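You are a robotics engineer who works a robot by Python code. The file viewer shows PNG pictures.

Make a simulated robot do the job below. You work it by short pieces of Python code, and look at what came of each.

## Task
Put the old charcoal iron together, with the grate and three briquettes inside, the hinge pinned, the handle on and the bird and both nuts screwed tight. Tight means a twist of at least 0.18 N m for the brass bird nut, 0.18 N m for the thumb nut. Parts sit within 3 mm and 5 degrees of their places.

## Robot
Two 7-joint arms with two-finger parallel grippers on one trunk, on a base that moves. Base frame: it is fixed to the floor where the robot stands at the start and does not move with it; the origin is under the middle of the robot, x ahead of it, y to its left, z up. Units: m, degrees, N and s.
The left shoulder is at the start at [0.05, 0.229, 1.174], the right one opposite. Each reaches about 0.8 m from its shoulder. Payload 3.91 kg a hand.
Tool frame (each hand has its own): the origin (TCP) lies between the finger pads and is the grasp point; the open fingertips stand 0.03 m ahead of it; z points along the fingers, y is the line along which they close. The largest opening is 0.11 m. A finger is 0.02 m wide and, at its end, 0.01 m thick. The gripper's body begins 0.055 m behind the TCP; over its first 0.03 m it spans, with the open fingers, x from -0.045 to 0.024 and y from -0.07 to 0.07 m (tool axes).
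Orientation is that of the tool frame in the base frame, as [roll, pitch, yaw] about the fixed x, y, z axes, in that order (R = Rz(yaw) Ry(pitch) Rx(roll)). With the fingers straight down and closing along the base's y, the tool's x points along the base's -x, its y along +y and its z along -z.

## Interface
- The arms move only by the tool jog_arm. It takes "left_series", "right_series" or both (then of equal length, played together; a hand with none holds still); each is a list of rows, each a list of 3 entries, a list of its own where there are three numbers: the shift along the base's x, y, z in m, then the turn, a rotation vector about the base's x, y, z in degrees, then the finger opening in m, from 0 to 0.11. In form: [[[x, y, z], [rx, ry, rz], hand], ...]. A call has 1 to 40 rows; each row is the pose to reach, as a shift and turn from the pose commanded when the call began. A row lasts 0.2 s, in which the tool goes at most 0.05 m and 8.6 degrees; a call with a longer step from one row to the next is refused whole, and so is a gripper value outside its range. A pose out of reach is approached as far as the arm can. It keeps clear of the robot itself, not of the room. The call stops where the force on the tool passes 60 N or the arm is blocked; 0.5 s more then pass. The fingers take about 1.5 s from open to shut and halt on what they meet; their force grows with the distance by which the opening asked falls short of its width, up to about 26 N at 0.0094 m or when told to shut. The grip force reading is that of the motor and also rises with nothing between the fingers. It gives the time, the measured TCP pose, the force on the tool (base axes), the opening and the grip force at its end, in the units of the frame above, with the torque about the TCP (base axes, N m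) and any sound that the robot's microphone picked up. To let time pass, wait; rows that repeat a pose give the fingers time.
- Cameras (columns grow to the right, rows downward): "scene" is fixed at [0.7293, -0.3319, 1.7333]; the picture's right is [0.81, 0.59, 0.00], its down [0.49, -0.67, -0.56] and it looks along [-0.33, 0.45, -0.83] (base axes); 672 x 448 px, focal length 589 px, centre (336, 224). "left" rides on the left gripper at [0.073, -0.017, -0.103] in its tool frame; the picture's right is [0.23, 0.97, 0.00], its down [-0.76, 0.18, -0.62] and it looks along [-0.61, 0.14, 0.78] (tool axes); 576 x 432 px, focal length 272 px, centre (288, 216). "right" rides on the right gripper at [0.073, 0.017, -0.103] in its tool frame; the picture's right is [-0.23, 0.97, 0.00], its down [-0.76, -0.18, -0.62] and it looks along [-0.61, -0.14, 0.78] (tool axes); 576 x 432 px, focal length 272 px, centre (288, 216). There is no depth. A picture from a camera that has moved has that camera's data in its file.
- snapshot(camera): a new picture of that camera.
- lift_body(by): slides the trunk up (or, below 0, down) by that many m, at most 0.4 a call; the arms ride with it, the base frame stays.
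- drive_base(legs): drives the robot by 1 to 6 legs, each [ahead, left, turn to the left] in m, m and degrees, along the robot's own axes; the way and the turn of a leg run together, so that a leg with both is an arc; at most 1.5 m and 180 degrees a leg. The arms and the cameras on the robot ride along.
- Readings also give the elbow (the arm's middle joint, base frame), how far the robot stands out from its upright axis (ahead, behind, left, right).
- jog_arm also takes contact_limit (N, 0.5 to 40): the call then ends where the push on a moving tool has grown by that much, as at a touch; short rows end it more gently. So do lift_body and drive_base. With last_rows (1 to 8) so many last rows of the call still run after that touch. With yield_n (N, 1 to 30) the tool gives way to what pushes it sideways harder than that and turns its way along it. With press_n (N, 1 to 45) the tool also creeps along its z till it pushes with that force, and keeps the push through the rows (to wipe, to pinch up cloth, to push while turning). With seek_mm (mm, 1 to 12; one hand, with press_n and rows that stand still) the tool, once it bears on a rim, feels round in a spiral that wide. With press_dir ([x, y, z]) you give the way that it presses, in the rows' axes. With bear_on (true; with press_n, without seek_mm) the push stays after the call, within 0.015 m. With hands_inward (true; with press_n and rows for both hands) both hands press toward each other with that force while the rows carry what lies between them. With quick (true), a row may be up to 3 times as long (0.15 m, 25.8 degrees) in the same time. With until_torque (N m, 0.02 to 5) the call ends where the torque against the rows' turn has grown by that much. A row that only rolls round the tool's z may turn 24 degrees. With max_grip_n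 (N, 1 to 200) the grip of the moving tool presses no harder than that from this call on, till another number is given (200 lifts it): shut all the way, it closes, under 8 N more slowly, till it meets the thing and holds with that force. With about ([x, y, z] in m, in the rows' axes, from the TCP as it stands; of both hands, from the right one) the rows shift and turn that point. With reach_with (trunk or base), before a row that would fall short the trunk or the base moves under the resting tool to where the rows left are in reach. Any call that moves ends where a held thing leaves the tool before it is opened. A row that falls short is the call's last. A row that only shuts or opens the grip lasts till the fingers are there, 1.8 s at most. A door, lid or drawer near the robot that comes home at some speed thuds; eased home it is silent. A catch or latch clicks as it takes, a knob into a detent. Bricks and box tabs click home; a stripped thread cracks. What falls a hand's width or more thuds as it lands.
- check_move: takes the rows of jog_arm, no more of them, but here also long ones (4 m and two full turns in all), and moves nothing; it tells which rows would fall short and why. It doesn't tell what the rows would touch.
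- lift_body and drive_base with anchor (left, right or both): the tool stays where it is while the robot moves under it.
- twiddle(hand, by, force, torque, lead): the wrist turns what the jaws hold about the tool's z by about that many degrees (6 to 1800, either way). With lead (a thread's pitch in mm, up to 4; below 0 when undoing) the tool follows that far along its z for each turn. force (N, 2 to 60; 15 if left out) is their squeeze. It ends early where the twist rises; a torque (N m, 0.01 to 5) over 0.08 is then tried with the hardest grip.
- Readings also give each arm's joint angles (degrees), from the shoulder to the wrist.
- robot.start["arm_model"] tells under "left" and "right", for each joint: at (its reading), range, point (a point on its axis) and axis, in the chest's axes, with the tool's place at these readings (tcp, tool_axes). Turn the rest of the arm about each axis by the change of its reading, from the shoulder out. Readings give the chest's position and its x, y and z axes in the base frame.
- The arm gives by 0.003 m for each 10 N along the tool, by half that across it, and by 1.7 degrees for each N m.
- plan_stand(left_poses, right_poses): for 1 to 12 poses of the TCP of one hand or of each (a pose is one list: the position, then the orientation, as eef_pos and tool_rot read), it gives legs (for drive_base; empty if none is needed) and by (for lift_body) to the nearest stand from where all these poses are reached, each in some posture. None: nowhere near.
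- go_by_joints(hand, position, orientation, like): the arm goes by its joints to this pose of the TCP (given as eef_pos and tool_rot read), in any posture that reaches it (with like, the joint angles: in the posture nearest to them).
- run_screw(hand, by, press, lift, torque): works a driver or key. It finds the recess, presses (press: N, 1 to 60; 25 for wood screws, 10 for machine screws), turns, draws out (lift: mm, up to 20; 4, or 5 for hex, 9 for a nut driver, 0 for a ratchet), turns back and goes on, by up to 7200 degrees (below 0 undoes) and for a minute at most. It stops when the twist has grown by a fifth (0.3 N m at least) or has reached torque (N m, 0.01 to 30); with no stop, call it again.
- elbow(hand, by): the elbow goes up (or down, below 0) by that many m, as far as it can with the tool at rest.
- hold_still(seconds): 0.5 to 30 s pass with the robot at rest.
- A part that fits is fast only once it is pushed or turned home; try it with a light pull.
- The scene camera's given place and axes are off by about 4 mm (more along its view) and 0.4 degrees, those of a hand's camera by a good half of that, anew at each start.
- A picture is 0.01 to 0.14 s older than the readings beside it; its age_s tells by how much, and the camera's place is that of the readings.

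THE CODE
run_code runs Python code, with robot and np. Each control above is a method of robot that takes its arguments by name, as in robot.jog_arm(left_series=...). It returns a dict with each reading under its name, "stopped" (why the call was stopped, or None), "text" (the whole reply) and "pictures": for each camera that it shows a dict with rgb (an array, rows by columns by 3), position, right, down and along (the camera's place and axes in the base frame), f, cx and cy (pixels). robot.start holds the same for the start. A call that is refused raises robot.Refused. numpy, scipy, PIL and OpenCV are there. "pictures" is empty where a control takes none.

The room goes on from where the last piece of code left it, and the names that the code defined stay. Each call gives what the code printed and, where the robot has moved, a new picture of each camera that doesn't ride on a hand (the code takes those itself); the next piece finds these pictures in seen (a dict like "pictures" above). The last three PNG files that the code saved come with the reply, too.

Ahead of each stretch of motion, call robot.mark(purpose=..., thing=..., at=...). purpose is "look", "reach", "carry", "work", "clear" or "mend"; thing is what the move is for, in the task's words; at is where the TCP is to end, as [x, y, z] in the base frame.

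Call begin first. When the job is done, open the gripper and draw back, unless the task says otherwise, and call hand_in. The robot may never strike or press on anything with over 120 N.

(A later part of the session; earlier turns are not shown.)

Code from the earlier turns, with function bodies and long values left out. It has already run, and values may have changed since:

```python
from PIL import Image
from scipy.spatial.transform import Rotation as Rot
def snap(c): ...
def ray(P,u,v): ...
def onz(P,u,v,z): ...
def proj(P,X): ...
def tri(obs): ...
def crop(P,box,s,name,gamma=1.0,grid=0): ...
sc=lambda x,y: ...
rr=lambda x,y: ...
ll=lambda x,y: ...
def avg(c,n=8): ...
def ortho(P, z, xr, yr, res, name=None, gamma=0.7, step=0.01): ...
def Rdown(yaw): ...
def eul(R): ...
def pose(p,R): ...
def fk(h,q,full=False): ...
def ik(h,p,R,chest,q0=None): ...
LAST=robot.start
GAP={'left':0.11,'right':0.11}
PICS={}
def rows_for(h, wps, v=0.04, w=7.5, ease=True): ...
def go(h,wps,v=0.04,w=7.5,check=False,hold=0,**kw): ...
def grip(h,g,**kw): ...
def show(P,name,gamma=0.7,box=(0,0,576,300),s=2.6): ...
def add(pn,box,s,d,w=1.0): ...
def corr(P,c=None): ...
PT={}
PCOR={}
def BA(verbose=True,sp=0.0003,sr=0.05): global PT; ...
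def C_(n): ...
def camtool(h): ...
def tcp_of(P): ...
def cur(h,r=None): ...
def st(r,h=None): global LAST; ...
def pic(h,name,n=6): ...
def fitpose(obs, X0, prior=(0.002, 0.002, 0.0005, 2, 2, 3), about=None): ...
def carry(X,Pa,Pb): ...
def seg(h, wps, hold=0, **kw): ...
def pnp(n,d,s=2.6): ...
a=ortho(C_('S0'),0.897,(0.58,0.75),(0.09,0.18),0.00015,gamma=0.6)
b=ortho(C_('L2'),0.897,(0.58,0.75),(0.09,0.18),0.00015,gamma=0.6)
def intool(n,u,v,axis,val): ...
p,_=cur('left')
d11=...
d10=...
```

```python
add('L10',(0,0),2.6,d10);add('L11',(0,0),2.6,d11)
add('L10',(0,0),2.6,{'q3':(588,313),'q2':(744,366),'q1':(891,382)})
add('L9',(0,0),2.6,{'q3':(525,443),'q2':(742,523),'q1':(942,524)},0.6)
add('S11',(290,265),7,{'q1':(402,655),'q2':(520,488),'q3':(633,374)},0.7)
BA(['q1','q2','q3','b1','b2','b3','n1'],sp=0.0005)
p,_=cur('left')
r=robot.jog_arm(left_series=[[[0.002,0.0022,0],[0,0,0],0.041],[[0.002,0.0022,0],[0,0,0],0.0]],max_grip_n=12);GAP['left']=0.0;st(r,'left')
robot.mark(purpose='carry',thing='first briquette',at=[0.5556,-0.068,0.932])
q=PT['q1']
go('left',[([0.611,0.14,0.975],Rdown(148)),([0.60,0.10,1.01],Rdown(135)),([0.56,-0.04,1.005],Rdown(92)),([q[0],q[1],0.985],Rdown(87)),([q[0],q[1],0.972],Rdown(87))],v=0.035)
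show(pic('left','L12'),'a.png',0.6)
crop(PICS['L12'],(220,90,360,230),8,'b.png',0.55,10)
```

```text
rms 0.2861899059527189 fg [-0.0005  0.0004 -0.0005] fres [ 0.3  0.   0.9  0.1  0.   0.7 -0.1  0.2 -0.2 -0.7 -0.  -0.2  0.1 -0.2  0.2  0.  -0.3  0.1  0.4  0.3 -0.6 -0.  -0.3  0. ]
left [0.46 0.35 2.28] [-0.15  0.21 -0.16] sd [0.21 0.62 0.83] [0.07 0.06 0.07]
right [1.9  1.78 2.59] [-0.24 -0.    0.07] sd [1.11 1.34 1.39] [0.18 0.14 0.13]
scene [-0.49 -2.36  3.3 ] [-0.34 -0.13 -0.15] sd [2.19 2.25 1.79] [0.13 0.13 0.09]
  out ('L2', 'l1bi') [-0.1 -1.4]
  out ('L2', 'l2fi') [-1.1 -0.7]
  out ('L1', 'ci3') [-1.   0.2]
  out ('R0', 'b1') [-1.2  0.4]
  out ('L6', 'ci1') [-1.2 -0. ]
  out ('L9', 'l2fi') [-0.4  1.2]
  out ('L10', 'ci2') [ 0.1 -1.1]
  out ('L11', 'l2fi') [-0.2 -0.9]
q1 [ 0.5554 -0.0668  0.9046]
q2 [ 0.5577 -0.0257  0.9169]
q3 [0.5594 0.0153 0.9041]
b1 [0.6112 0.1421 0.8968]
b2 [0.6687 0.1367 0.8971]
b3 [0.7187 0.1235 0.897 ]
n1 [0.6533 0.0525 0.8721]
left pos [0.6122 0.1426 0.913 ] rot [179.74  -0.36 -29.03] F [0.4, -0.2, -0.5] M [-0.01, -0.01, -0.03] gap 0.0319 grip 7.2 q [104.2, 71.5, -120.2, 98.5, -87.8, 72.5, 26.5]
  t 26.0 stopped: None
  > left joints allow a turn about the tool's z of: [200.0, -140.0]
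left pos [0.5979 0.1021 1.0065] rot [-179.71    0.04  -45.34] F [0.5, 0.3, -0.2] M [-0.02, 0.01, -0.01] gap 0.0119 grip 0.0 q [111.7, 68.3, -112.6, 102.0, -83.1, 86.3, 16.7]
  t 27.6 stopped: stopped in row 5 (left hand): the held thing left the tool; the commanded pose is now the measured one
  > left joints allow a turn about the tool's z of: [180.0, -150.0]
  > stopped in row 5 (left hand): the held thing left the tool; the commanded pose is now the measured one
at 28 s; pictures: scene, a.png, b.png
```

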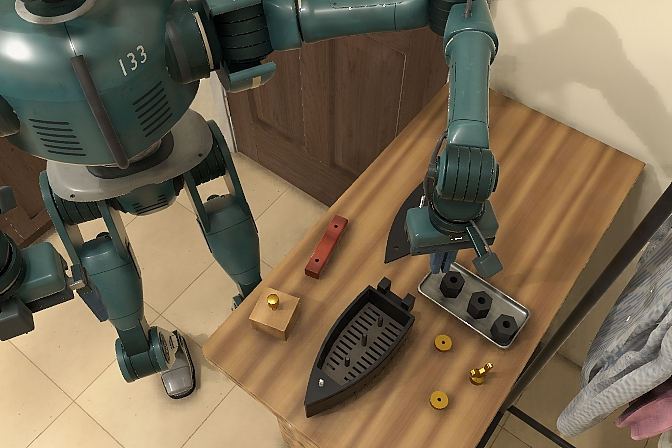

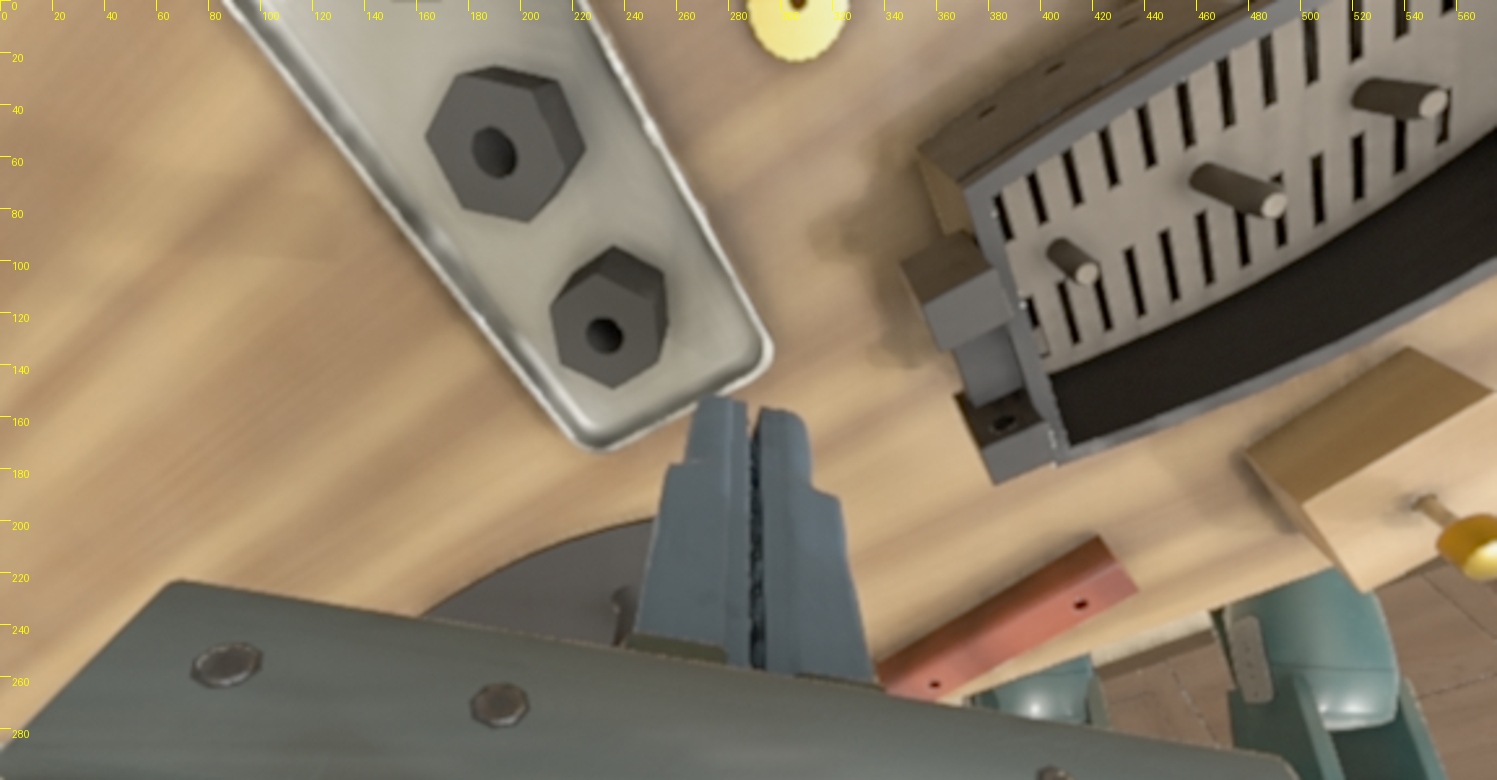

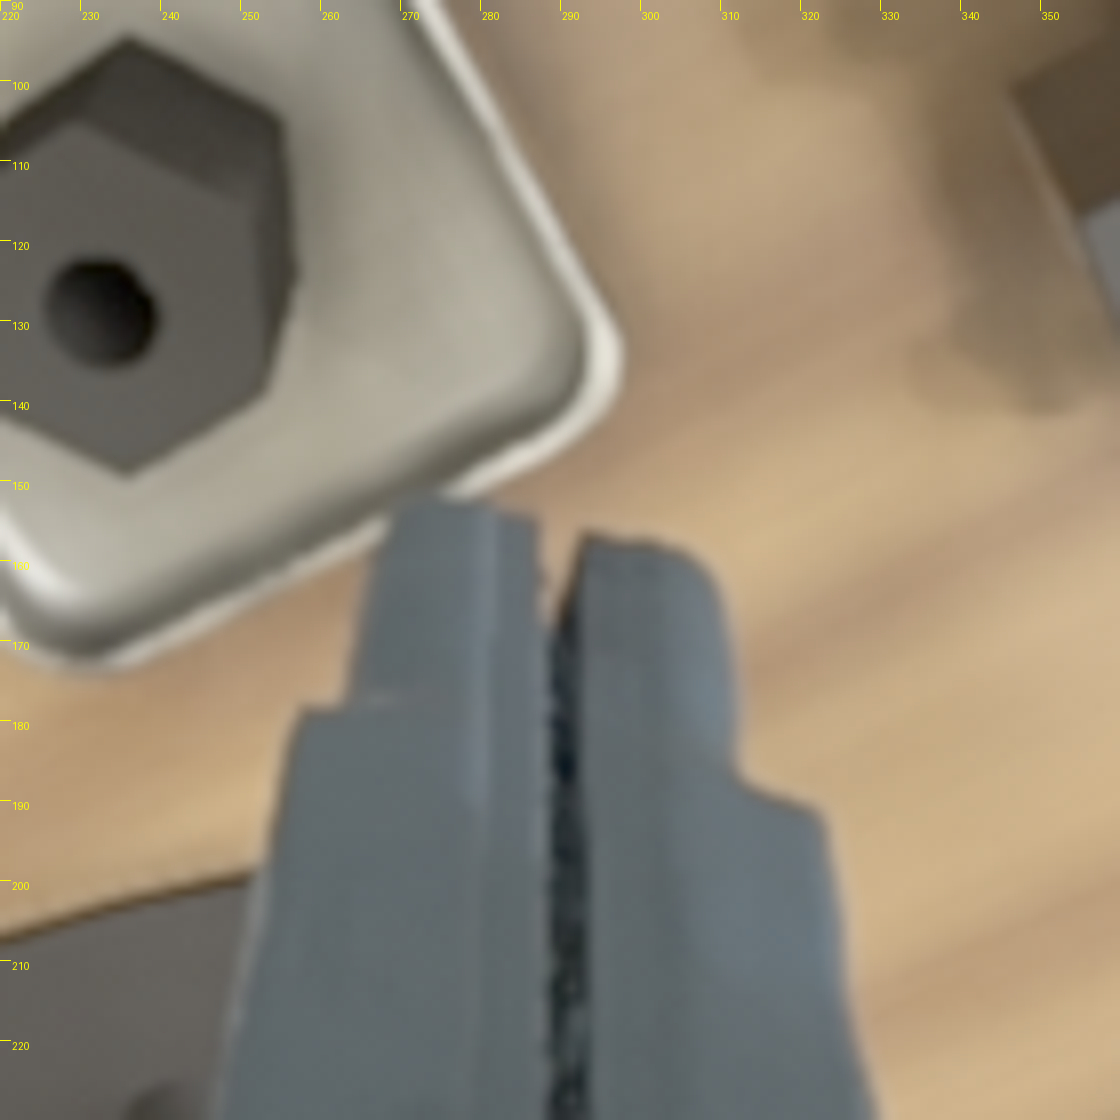

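```python
meas=cur
CMD={'left':meas('left'),'right':meas('right')}
def cur(h,r=None): return CMD[h]
def st(r,h=None):
    global LAST;LAST=r
    for hh in ([h] if h else ['left','right']):
        p,R=meas(hh)
        print(hh,'pos',p,'err',((p-CMD[hh][0])*1000).round(1),'rot',np.round(eul(R),2),'F',r[hh+'_force'],'M',r[hh+'_moment'],'gap',r[hh+'_finger_gap'],'grip',r[hh+'_gripper_force'],'q',r[hh+'_joint angles'])
    print('  t',r['t'],'stopped:',r['stopped'])
    for l in r['text'].split('\n'):
        if l!=r['stopped'] and not l.startswith(('t:','trunk','robot x','stands','chest')) and 'joints allow' not in l and not any(l.startswith(a+b+':') for a in ('left_','right_') for b in ('eef_pos','tool_rot','force','moment','finger_gap','gripper_force','joint angles','elbow')): print('  >',l)
    return r
def run(h,rows,**kw):
    p0,R0=CMD[h];r=robot.jog_arm(**{h+'_series':rows},**kw);GAP[h]=rows[-1][2]
    if r['stopped'] is None: CMD[h]=(p0+rows[-1][0],Rot.from_rotvec(rows[-1][1],degrees=True)*R0)
    elif "row's line" in r['stopped']:
        pm,_=meas(h);pts=np.array([[0,0,0]]+[x[0] for x in rows])+p0;rv=np.array([[0,0,0]]+[x[1] for x in rows]);best=None
        for i in range(len(rows)):
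            d=pts[i+1]-pts[i];t=np.clip((pm-pts[i])@d/max(d@d,1e-12),0,1);c=pts[i]+t*d
            if best is None or np.linalg.norm(c-pm)<best[0]: best=(np.linalg.norm(c-pm),c,rv[i]+t*(rv[i+1]-rv[i]))
        CMD[h]=(best[1],Rot.from_rotvec(best[2],degrees=True)*R0)
    else: CMD[h]=meas(h)
    return st(r,h)
def go(h,wps,v=0.04,w=7.5,check=False,hold=0,**kw):
    rows=rows_for(h,wps,v,w);rows+= [rows[-1]]*hold
    if check: print(len(rows),robot.check_move(**{h+'_series':rows})['text']);return
    return run(h,rows,**kw)
def grip(h,g,n=1,**kw): return run(h,[[[0,0,0],[0,0,0],g]]*n,**kw)
def seg(h,wps,hold=0,check=False,**kw):
    p0,R0=cur(h);p=p0;R=R0;g=GAP[h];rows=[]
    for wp in wps:
        q=np.array(wp[0],float);R1=wp[1] if wp[1] is not None else R;g1=wp[3] if len(wp)>3 else g
        n=max(1,int(np.ceil(max(np.linalg.norm(q-p)/wp[2],np.degrees((R1*R.inv()).magnitude())/8)-1e-6)));rv=(R1*R.inv()).as_rotvec()
        for i in range(1,n+1):
            rows.append([(p+(q-p)*i/n-p0).tolist(),(Rot.from_rotvec(rv*i/n)*R*R0.inv()).as_rotvec(degrees=True).tolist(),float(g+(g1-g)*i/n)])
        p,R,g=q,R1,g1
    rows+=[rows[-1]]*hold
    if check: print(len(rows),robot.check_move(**{h+'_series':rows})['text']);return
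    return run(h,rows,**kw)
add('L12',(0,0),2.6,{'b2':(493,153),'q3':(1086,272),'q2':(1273,204),'q1':(1433,103),'hh1':(1080,605),'hh2':(934,685),'hole1i':(1003,422),'blkC':(1305,505),'blkB':(1496,392),'c2':(962,190),'l1bo':(995,485),'ci1':(1070,448)})
BA(['q1','q2','q3','b2','hh1','hh2'],sp=0.0005)
Q=C_('L12');b=onz(Q,220+102/8,90+314/8,0.897);print(b)
for x,y in [(127,478),(267,392),(252,205),(76,120)]:
    c=onz(Q,220+x/8,90+y/8,0.897)-b;print(np.degrees(np.arctan2(c[1],c[0]))%60,np.linalg.norm(c))
```

```text
rms 0.2903418782035687 fg [-0.0005  0.0004 -0.0006] fres [ 0.3 -0.   0.8  0.1  0.   0.7 -0.   0.2 -0.2 -0.7 -0.  -0.2  0.1 -0.2  0.2  0.  -0.3  0.1  0.4  0.3 -0.6 -0.  -0.3  0. ]
left [0.44 0.39 2.32] [-0.13  0.21 -0.16] sd [0.2  0.62 0.83] [0.07 0.06 0.07]
right [1.88 1.79 2.71] [-0.23  0.    0.07] sd [1.1  1.33 1.39] [0.18 0.14 0.13]
scene [-0.85 -2.13  3.71] [-0.33 -0.11 -0.16] sd [2.08 2.2  1.73] [0.13 0.13 0.09]
  out ('L2', 'l1bi') [-0.1 -1.4]
  out ('L2', 'l2fi') [-1.1 -0.7]
  out ('L1', 'ci3') [-1.   0.2]
  out ('R0', 'b1') [-1.2  0.4]
  out ('L6', 'l2fi') [-0.  -0.9]
  out ('L6', 'ci1') [-1.2  0. ]
  out ('L9', 'l2fi') [-0.4  1.2]
  out ('L10', 'ci2') [ 0.1 -1. ]
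q1 [ 0.5553 -0.0668  0.9045]
q2 [ 0.5574 -0.0257  0.9161]
q3 [0.5597 0.0152 0.9044]
b2 [0.6685 0.1366 0.8971]
hh1 [0.4114 0.0499 0.8815]
hh2 [0.3968 0.1232 0.882 ]
[0.6145 0.1428 0.897 ]
29.343458192644107 0.017392971070771562
30.963206642484067 0.017636320874378383
32.195863505779926 0.019034809720435874
28.307781690588417 0.018532565444741505
at 28 s; pictures: none, as the robot has not moved
```

```python
robot.mark(purpose='mend',thing='first briquette',at=[0.6145,0.1428,0.911])
GAP['left']=0.046
go('left',[([0.6145,0.1428,0.96],Rdown(150.3),0.046),([0.6145,0.1428,0.911],None)],v=0.02)
show(pic('left','L13'),'a.png',0.6)
grip('left',0.0,2,max_grip_n=16)
show(pic('left','L14'),'b.png',0.6)
```

```text
left pos [0.6152 0.1417 0.9117] err [ 0.7 -1.1  0.7] rot [-179.77    0.11  -29.65] F [-0.6, 0.4, 0.2] M [0.01, -0.02, 0.01] gap 0.0457 grip 0.0 q [100.7, 71.4, -116.1, 97.5, -88.9, 73.9, 25.6]
  t 29.8 stopped: None
left pos [0.6155 0.144  0.9126] err [1.  1.2 1.6] rot [-179.72    0.11  -29.73] F [-0.6, -0.6, 0.0] M [0.0, 0.0, 0.0] gap 0.0315 grip 14.7 q [100.7, 71.4, -116.0, 97.6, -88.9, 74.0, 25.6]
  t 30.9 stopped: None
  > left_mean force: [0.07, 0.05, 0.26]
  > right_mean force: [0.21, -0.07, 0.01]
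at 31 s; pictures: scene, a.png, b.png
```

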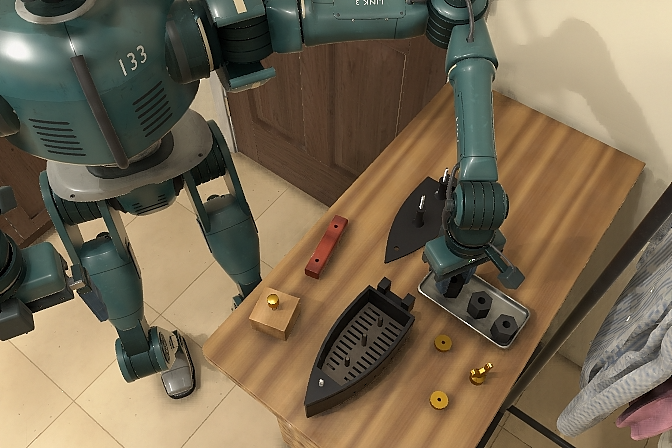

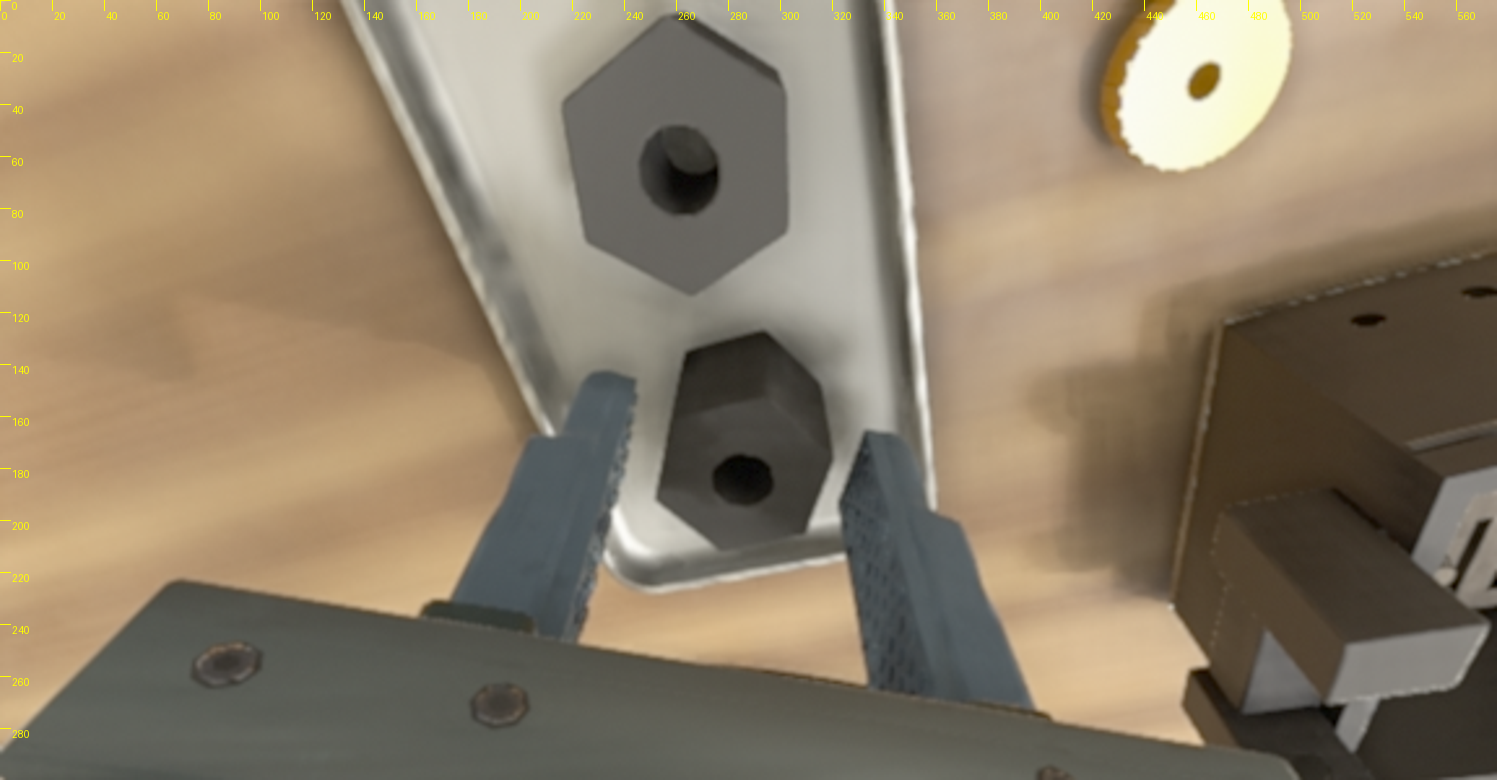

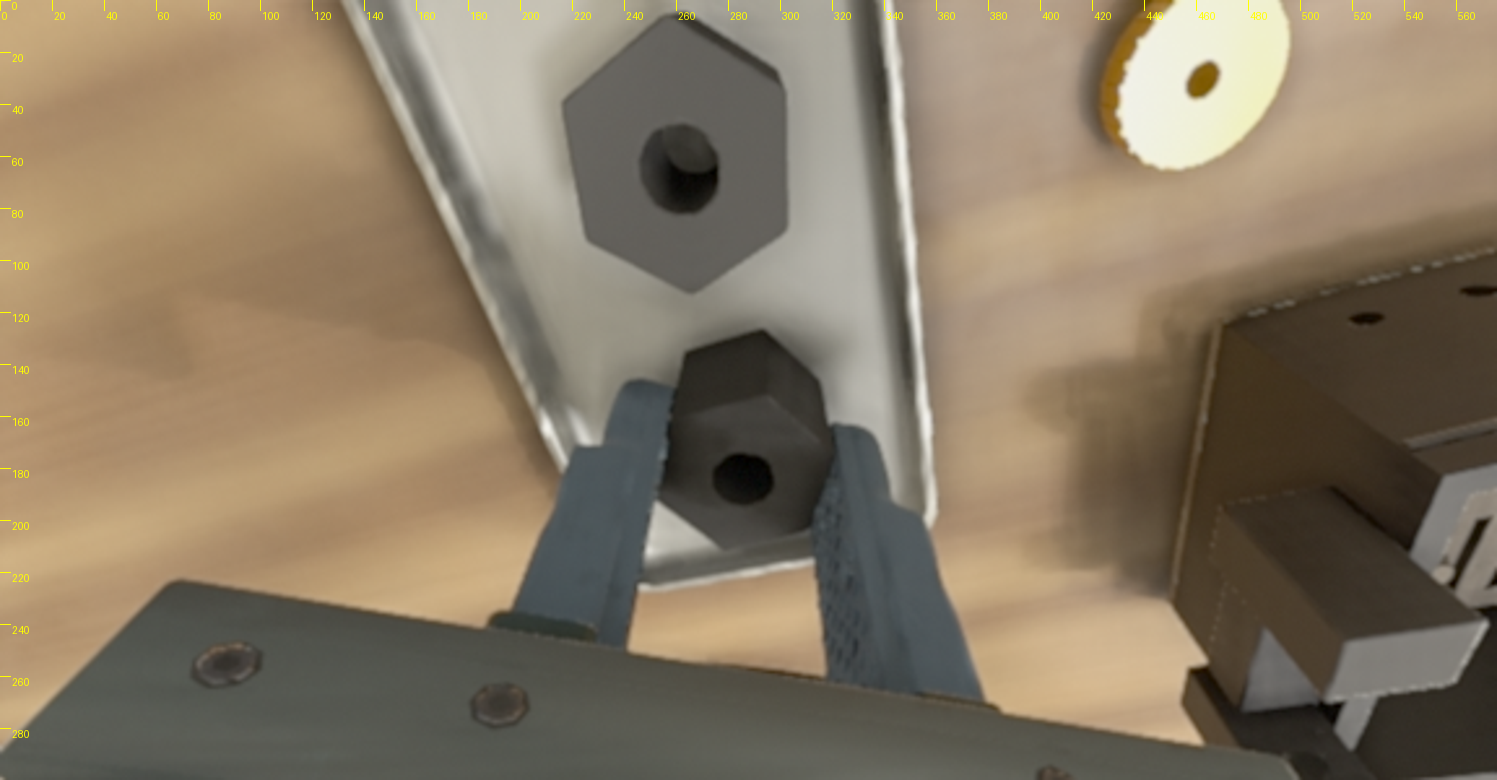

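```python
robot.mark(purpose='carry',thing='first briquette',at=[0.5553,-0.0668,0.930])
seg('left',[([0.6145,0.1428,0.9115],None,0.0003),([0.6145,0.1428,0.919],None,0.004)],max_grip_n=24)
show(pic('left','L15'),'a.png',0.6)
```

```text
left pos [0.6147 0.1422 0.9208] err [ 0.2 -0.6  1.8] rot [-179.73    0.02  -29.65] F [-0.2, 0.0, 0.6] M [-0.01, -0.02, -0.01] gap 0.0315 grip 25.5 q [101.4, 71.8, -115.5, 98.0, -88.7, 75.2, 25.7]
  t 32.0 stopped: None
at 32 s; pictures: scene, a.png
```

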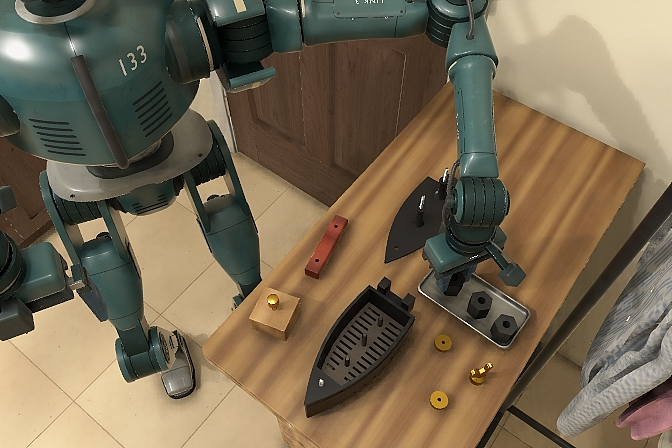

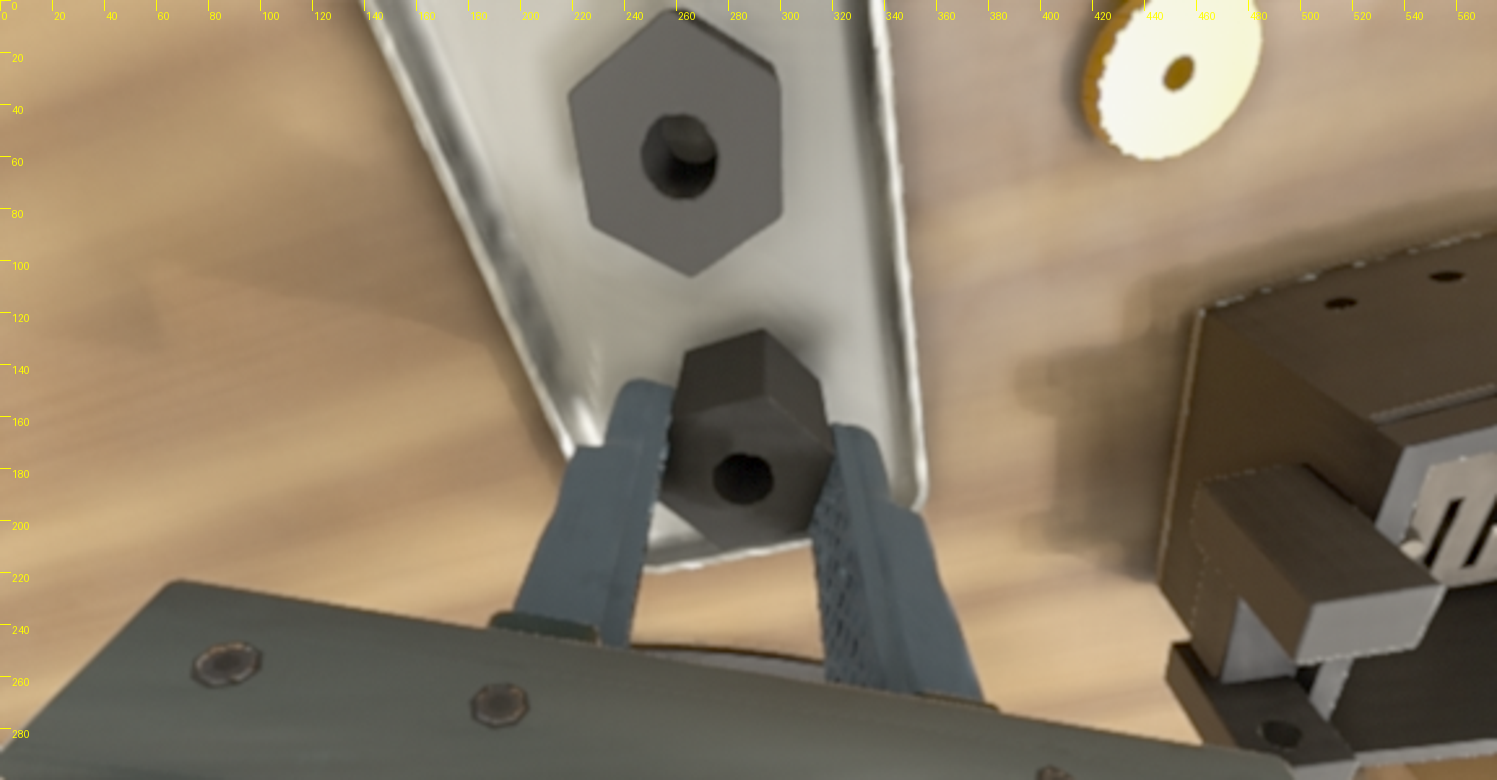

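```python
def bias(h,d): CMD[h]=(CMD[h][0]+np.array(d),CMD[h][1])
bias('left',[0.0004,0,0.001])
q=PT['q1']
go('left',[([0.6145,0.141,0.97],Rdown(148)),([0.60,0.10,1.005],Rdown(135)),([0.56,-0.04,1.005],Rdown(94)),([q[0],q[1],0.985],Rdown(87)),([q[0],q[1],0.970],Rdown(87))],v=0.03)
show(pic('left','L16'),'a.png',0.6)
crop(PICS['L16'],(200,30,380,220),6,'b.png',0.55,10)
```

```text
left pos [ 0.5554 -0.0673  0.9722] err [ 0.1 -0.6  2.2] rot [179.84  -0.21 -92.77] F [0.5, 0.3, 0.6] M [-0.05, 0.0, 0.02] gap 0.0315 grip 25.3 q [101.2, 41.7, -107.8, 95.5, -82.3, 78.9, -11.0]
  t 34.9 stopped: None
at 35 s; pictures: scene, a.png, b.png
```

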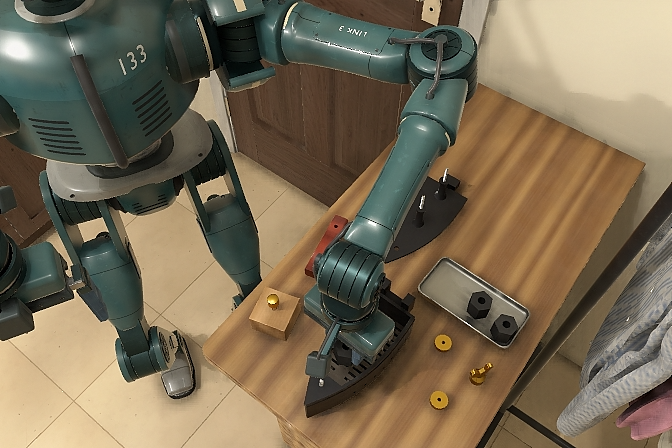

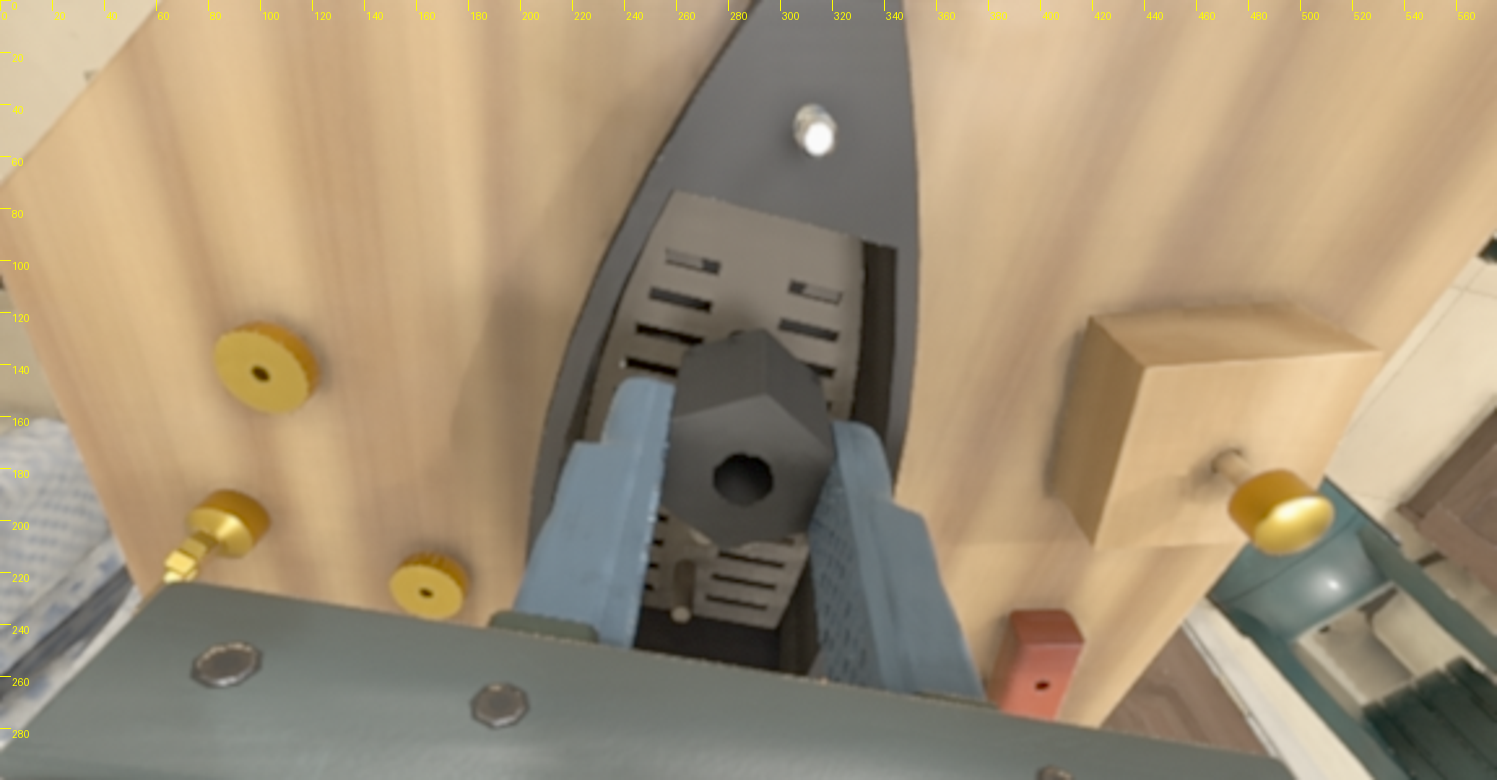

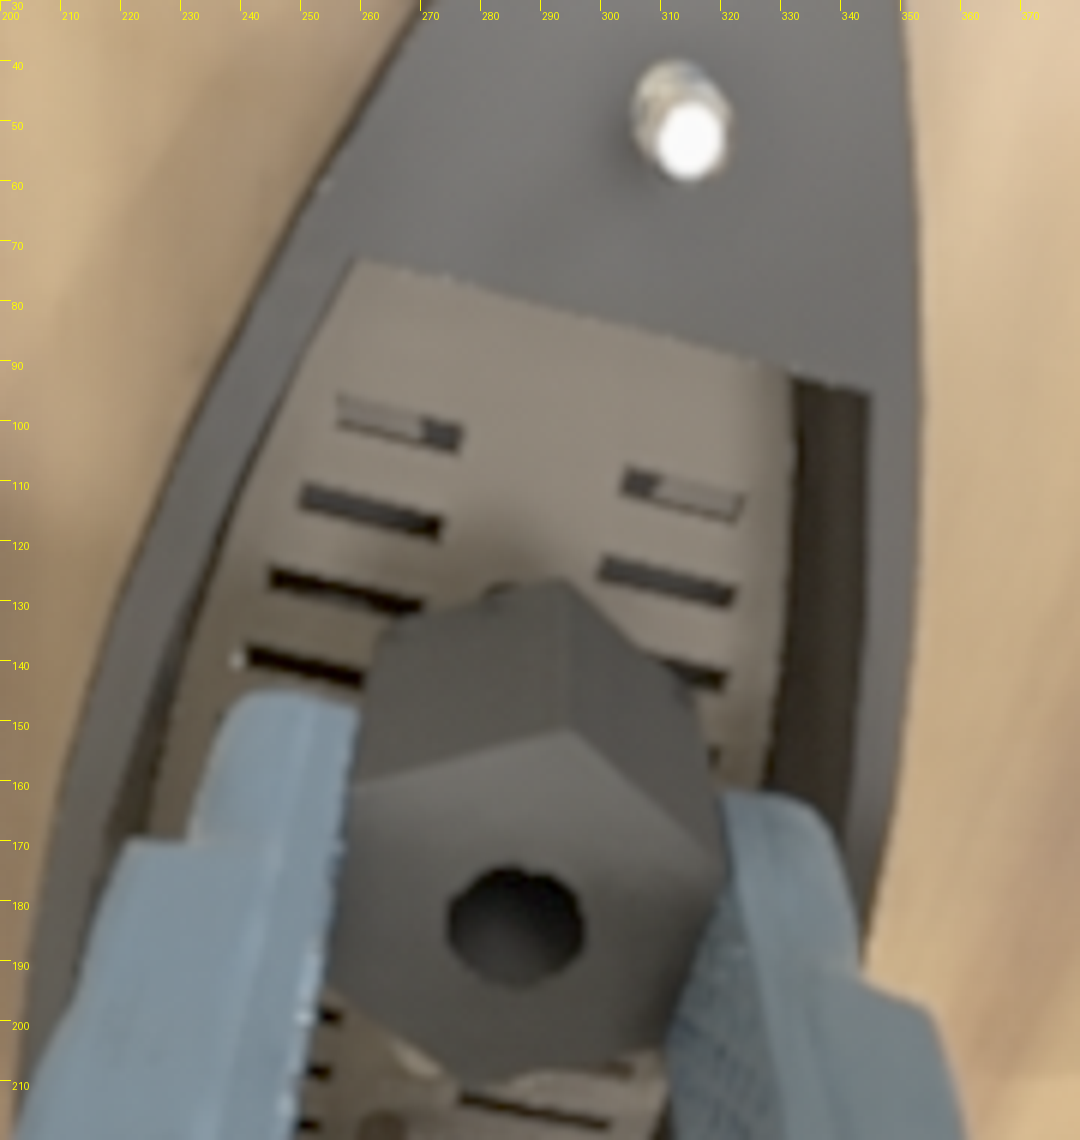

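```python
add('L16',(200,30),6,{'stud':(690,141),'ci4':(355,257),'ci3':(871,394)})
add('L16',(0,0),2.6,{'n2':(260,373),'n1':(426,593),'q3':(680,614),'hh1':(1042,686),'blkB':(1144,367),'blkA':(1383,351),'pin':(1292,526)})
add('L14',(0,0),2.6,{'b2':(680,168),'n1':(1202,79),'l2bo':(1341,642),'l2fo':(1488,622),'l2bi':(1323,703),'l2fi':(1454,687),'c2':(1440,477)})
def BA2(v): BA(v,sp=0.0008,sr=0.07)
BA2(['q1','q2','q3','stud','pin','n1','n2'])
def w2c(Q,X): return (np.array(X)-Q['position'])@np.array([Q['right'],Q['down'],Q['along']]).T
def c2w(Q,c): return Q['position']+np.array(c)@np.array([Q['right'],Q['down'],Q['along']])
def tcpBA(n): return tcp_of(corr(PICS[n],PCOR[n]))
hb=w2c(C_('L14'),onz(C_('L14'),286,184.5,0.897))
top=c2w(C_('L16'),hb);print(top,PT['q1']-top,tcpBA('L16')[0],tcpBA('L14')[0],CMD['left'][0])
for n in PCOR: print(n,tcpBA(n)[0])
```

```text
rms 0.29449269517116783 fg [-0.0005  0.0004 -0.0005] fres [ 0.3 -0.   0.8  0.1 -0.   0.7 -0.1  0.2 -0.3 -0.7 -0.  -0.2  0.1 -0.2  0.1  0.  -0.3  0.2  0.4  0.3 -0.7 -0.  -0.3  0. ]
left [0.47 0.35 2.3 ] [-0.14  0.21 -0.16] sd [0.22 0.62 0.85] [0.07 0.07 0.08]
right [1.72 1.76 2.52] [-0.21  0.01  0.1 ] sd [1.21 1.4  1.48] [0.17 0.14 0.14]
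scene [-0.36 -2.77  3.46] [-0.36 -0.12 -0.14] sd [2.06 2.21 1.83] [0.13 0.13 0.09]
  out ('L2', 'l1bi') [-0.1 -1.3]
  out ('L2', 'l2fi') [-1.1 -0.8]
  out ('L1', 'ci3') [-1.1  0.1]
  out ('R0', 'b1') [-1.1  0.4]
  out ('L6', 'ci1') [-1.2  0. ]
  out ('L9', 'l2fi') [-0.5  1.7]
  out ('L10', 'ci2') [ 0.2 -1.1]
q1 [ 0.5555 -0.0666  0.9049]
q2 [ 0.5576 -0.0256  0.9165]
q3 [0.5602 0.0153 0.9055]
stud [ 0.5528 -0.1249  0.9412]
pin [ 0.4164 -0.0648  0.9311]
n1 [0.6534 0.0526 0.8723]
n2 [ 0.6936 -0.0277  0.8724]
[ 0.5549 -0.0685  0.956 ] [ 0.0006  0.002  -0.0511] [ 0.5548 -0.0683  0.9714] [0.6148 0.1426 0.9123] [ 0.5553 -0.0668  0.97  ]
L0 [0.2557 0.1335 1.2008]
L1 [ 0.3202 -0.009   1.1998]
L2 [0.5207 0.1298 1.0783]
L3 [0.6687 0.3062 0.9752]
R0 [ 0.3962 -0.1285  1.1412]
L4 [0.6651 0.2956 0.9063]
L6 [0.5999 0.1312 1.013 ]
L7 [ 0.5566 -0.0261  0.991 ]
L8 [ 0.5593 -0.0284  0.967 ]
L9 [ 0.5583 -0.0258  0.9191]
L10 [ 0.5571 -0.026   0.9844]
L11 [0.6089 0.1399 0.9129]
L12 [0.5982 0.102  1.007 ]
L14 [0.6148 0.1426 0.9123]
L16 [ 0.5548 -0.0683  0.9714]
at 35 s; pictures: none, as the robot has not moved
```

```python
bias('left',[0,0,0.001])
x,y=0.5557,-0.0651
seg('left',[([x,y,0.960],None,0.005),([x,y,0.950],None,0.0025),([x,y,0.935],None,0.005),([x,y,0.926],None,0.0015)],contact_limit=5)
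show(pic('left','L17'),'a.png',0.6)
```

```text
left pos [ 0.557  -0.0653  0.931 ] err [ 1.3 -0.2  0. ] rot [179.8   -0.18 -92.72] F [0.3, -0.2, -0.1] M [-0.03, 0.03, 0.02] gap 0.0315 grip 25.2 q [98.2, 41.3, -110.8, 94.8, -84.7, 74.1, -11.1]
  t 38.5 stopped: stopped in row 15 (left hand): the force on the tool changed by as much as was asked; the commanded pose now lies on the row's line, as far along as the tool got
at 38 s; pictures: scene, a.png
```

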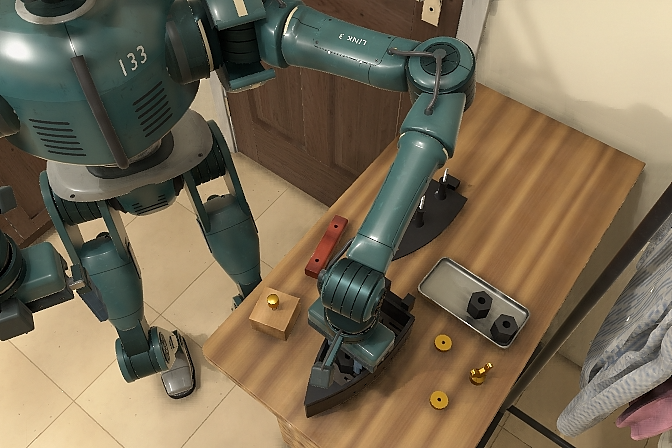

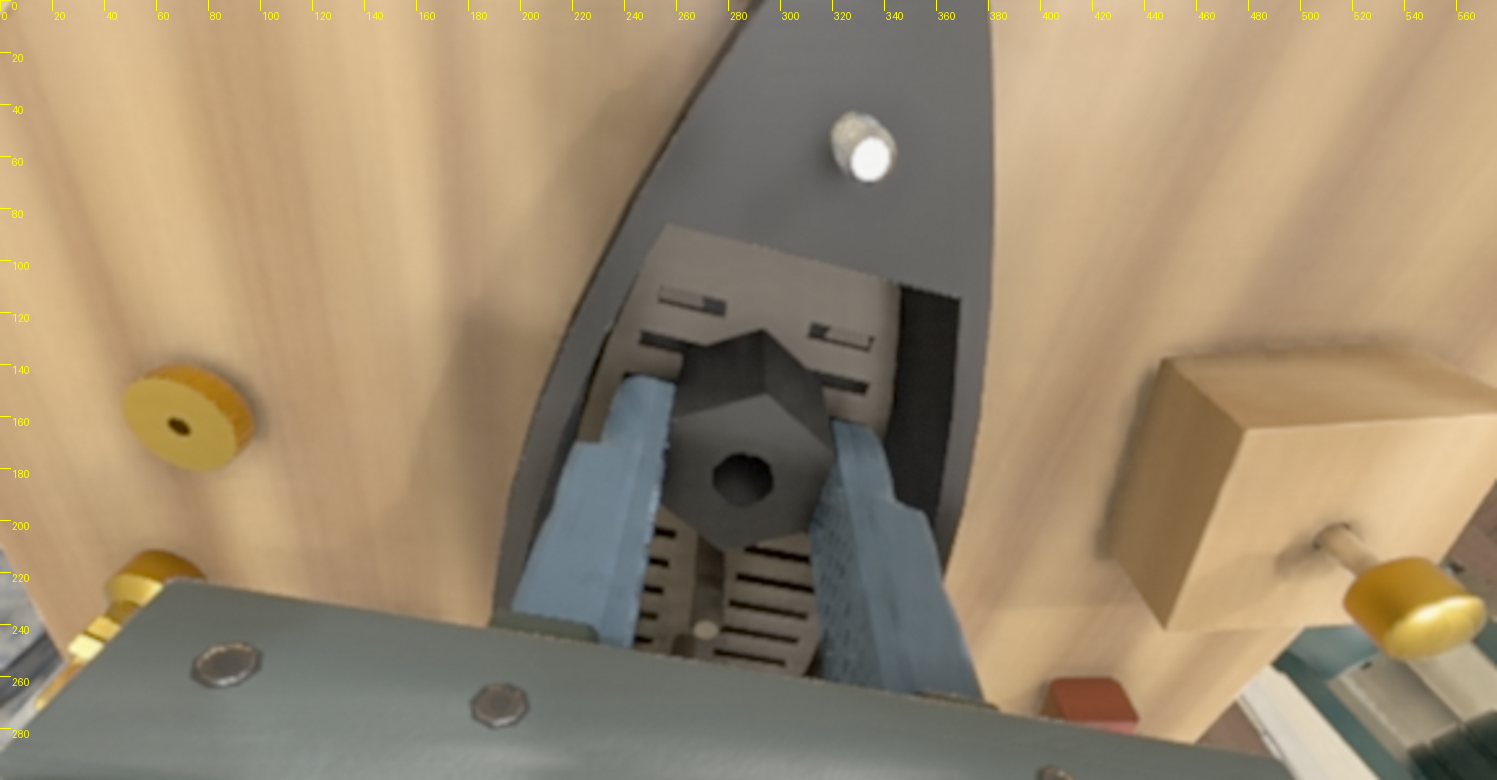

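```python
add('L17',(0,0),2.6,{'stud':(871,159),'ci4':(667,224),'ci3':(962,297),'n2':(179,427),'q2':(706,629),'blkB':(1246,430),'blkC':(1168,631),'pin':(1431,623)})
robot.mark(purpose='clear',thing='first briquette',at=[0.5557,-0.0651,0.98])
grip('left',0.037)
robot.mark(purpose='reach',thing='second briquette',at=[0.6685,0.1366,0.910])
b=PT['b2']
go('left',[([0.5557,-0.0651,0.965],None,0.037),([0.565,-0.05,0.988],Rdown(89),0.042),([b[0]-0.008,b[1]-0.015,0.975],Rdown(103)),([b[0],b[1],0.95],Rdown(104.6)),([b[0],b[1],0.910],None)],v=0.03)
show(pic('left','L18'),'a.png',0.6)
```

```text
left pos [ 0.5569 -0.0653  0.9309] err [ 1.2 -0.2 -0.1] rot [179.8   -0.17 -92.72] F [-0.7, -0.3, 0.3] M [0.02, -0.03, 0.01] gap 0.0375 grip 0.0 q [98.2, 41.3, -110.8, 94.8, -84.7, 74.1, -11.1]
  t 39.2 stopped: None
  > left_mean force: [-0.12, -0.08, 0.17]
  > right_mean force: [-0.02, 0.31, -0.16]
left pos [0.6675 0.1389 0.9102] err [-1.2  2.2  0.2] rot [179.84  -0.   -75.54] F [0.2, 0.3, 0.2] M [0.0, -0.03, 0.02] gap 0.0422 grip 0.0 q [97.1, 64.2, -113.6, 82.2, -84.3, 73.4, -29.0]
  t 42.3 stopped: None
at 42 s; pictures: scene, a.png
```

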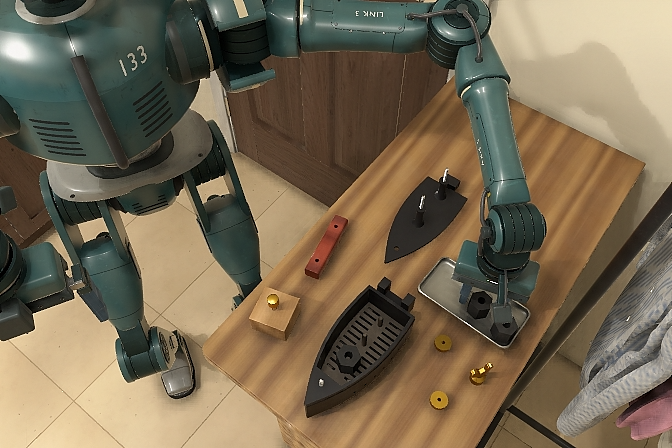

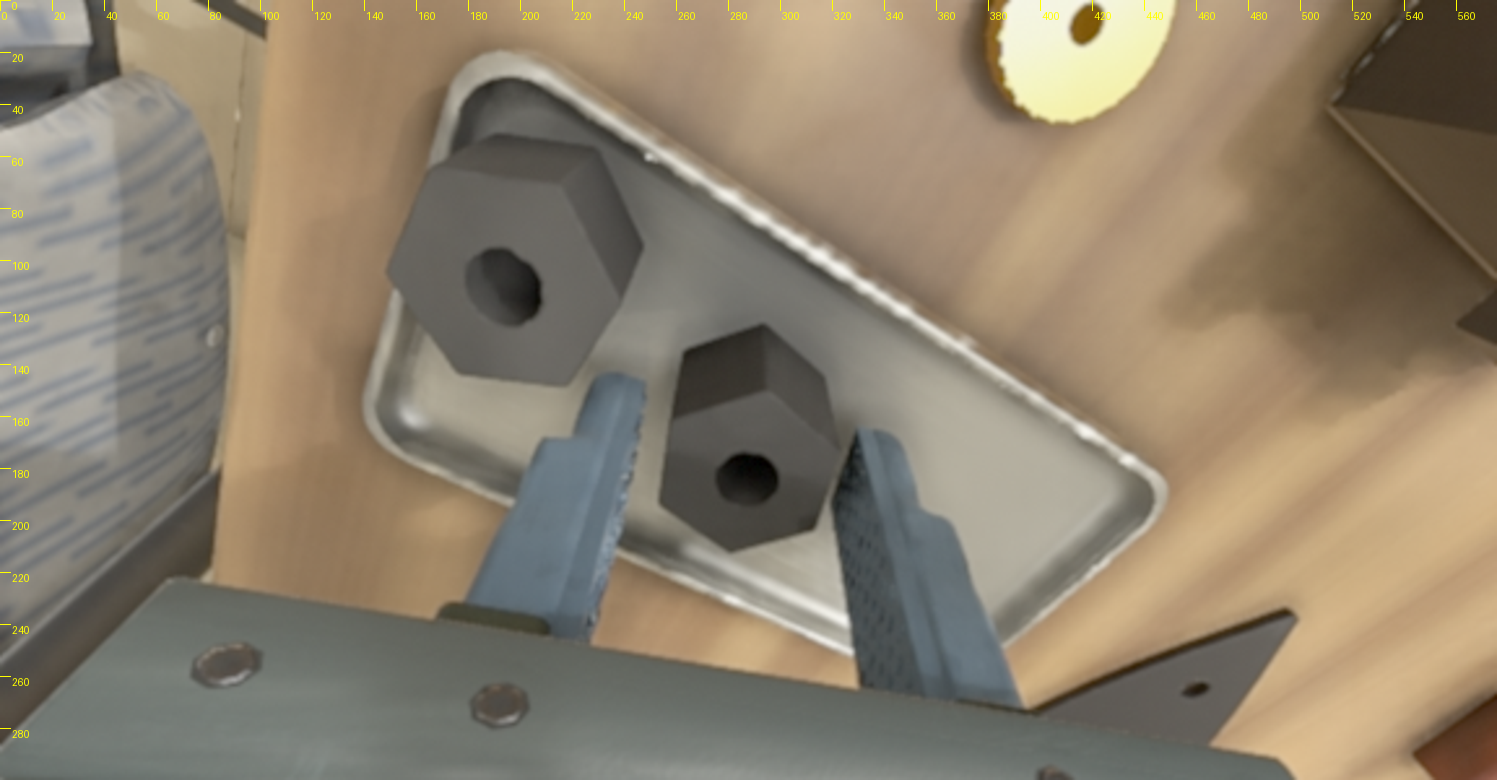

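```python
add('L18',(0,0),2.6,{'b2':(747,479),'b3':(503,286),'n1':(1086,23),'lidhole':(1196,689)})
r=grip('left',0.0,2,max_grip_n=200)
pic('left','L19')
assert r['left_gripper_force']>20
robot.mark(purpose='carry',thing='second briquette',at=[0.5576,-0.0256,0.930])
q=PT['q2']
go('left',[([b[0],b[1],0.96],None),([0.645,0.10,0.998],Rdown(101)),([0.57,-0.008,1.002],Rdown(89)),([q[0],q[1]+0.001,0.99],Rdown(87)),([q[0],q[1]+0.001,0.977],Rdown(87))],v=0.03)
show(pic('left','L20'),'a.png',0.6)
```

```text
left pos [0.6674 0.1388 0.9105] err [-1.3  2.2  0.5] rot [179.86  -0.02 -75.53] F [0.2, 0.0, -0.8] M [-0.03, -0.02, 0.05] gap 0.0312 grip 26.1 q [97.1, 64.3, -113.6, 82.2, -84.3, 73.4, -29.0]
  t 43.0 stopped: None
  > left_mean force: [0.22, -0.22, -0.01]
  > right_mean force: [0.11, 0.09, 0.08]
left pos [ 0.5578 -0.024   0.9758] err [ 0.2  0.6 -1.2] rot [179.82  -0.09 -92.71] F [0.7, -0.1, -0.1] M [-0.03, 0.02, -0.02] gap 0.0312 grip 26.1 q [103.7, 49.3, -109.5, 100.9, -82.6, 79.5, -13.3]
  t 45.6 stopped: None
at 46 s; pictures: scene, a.png
```

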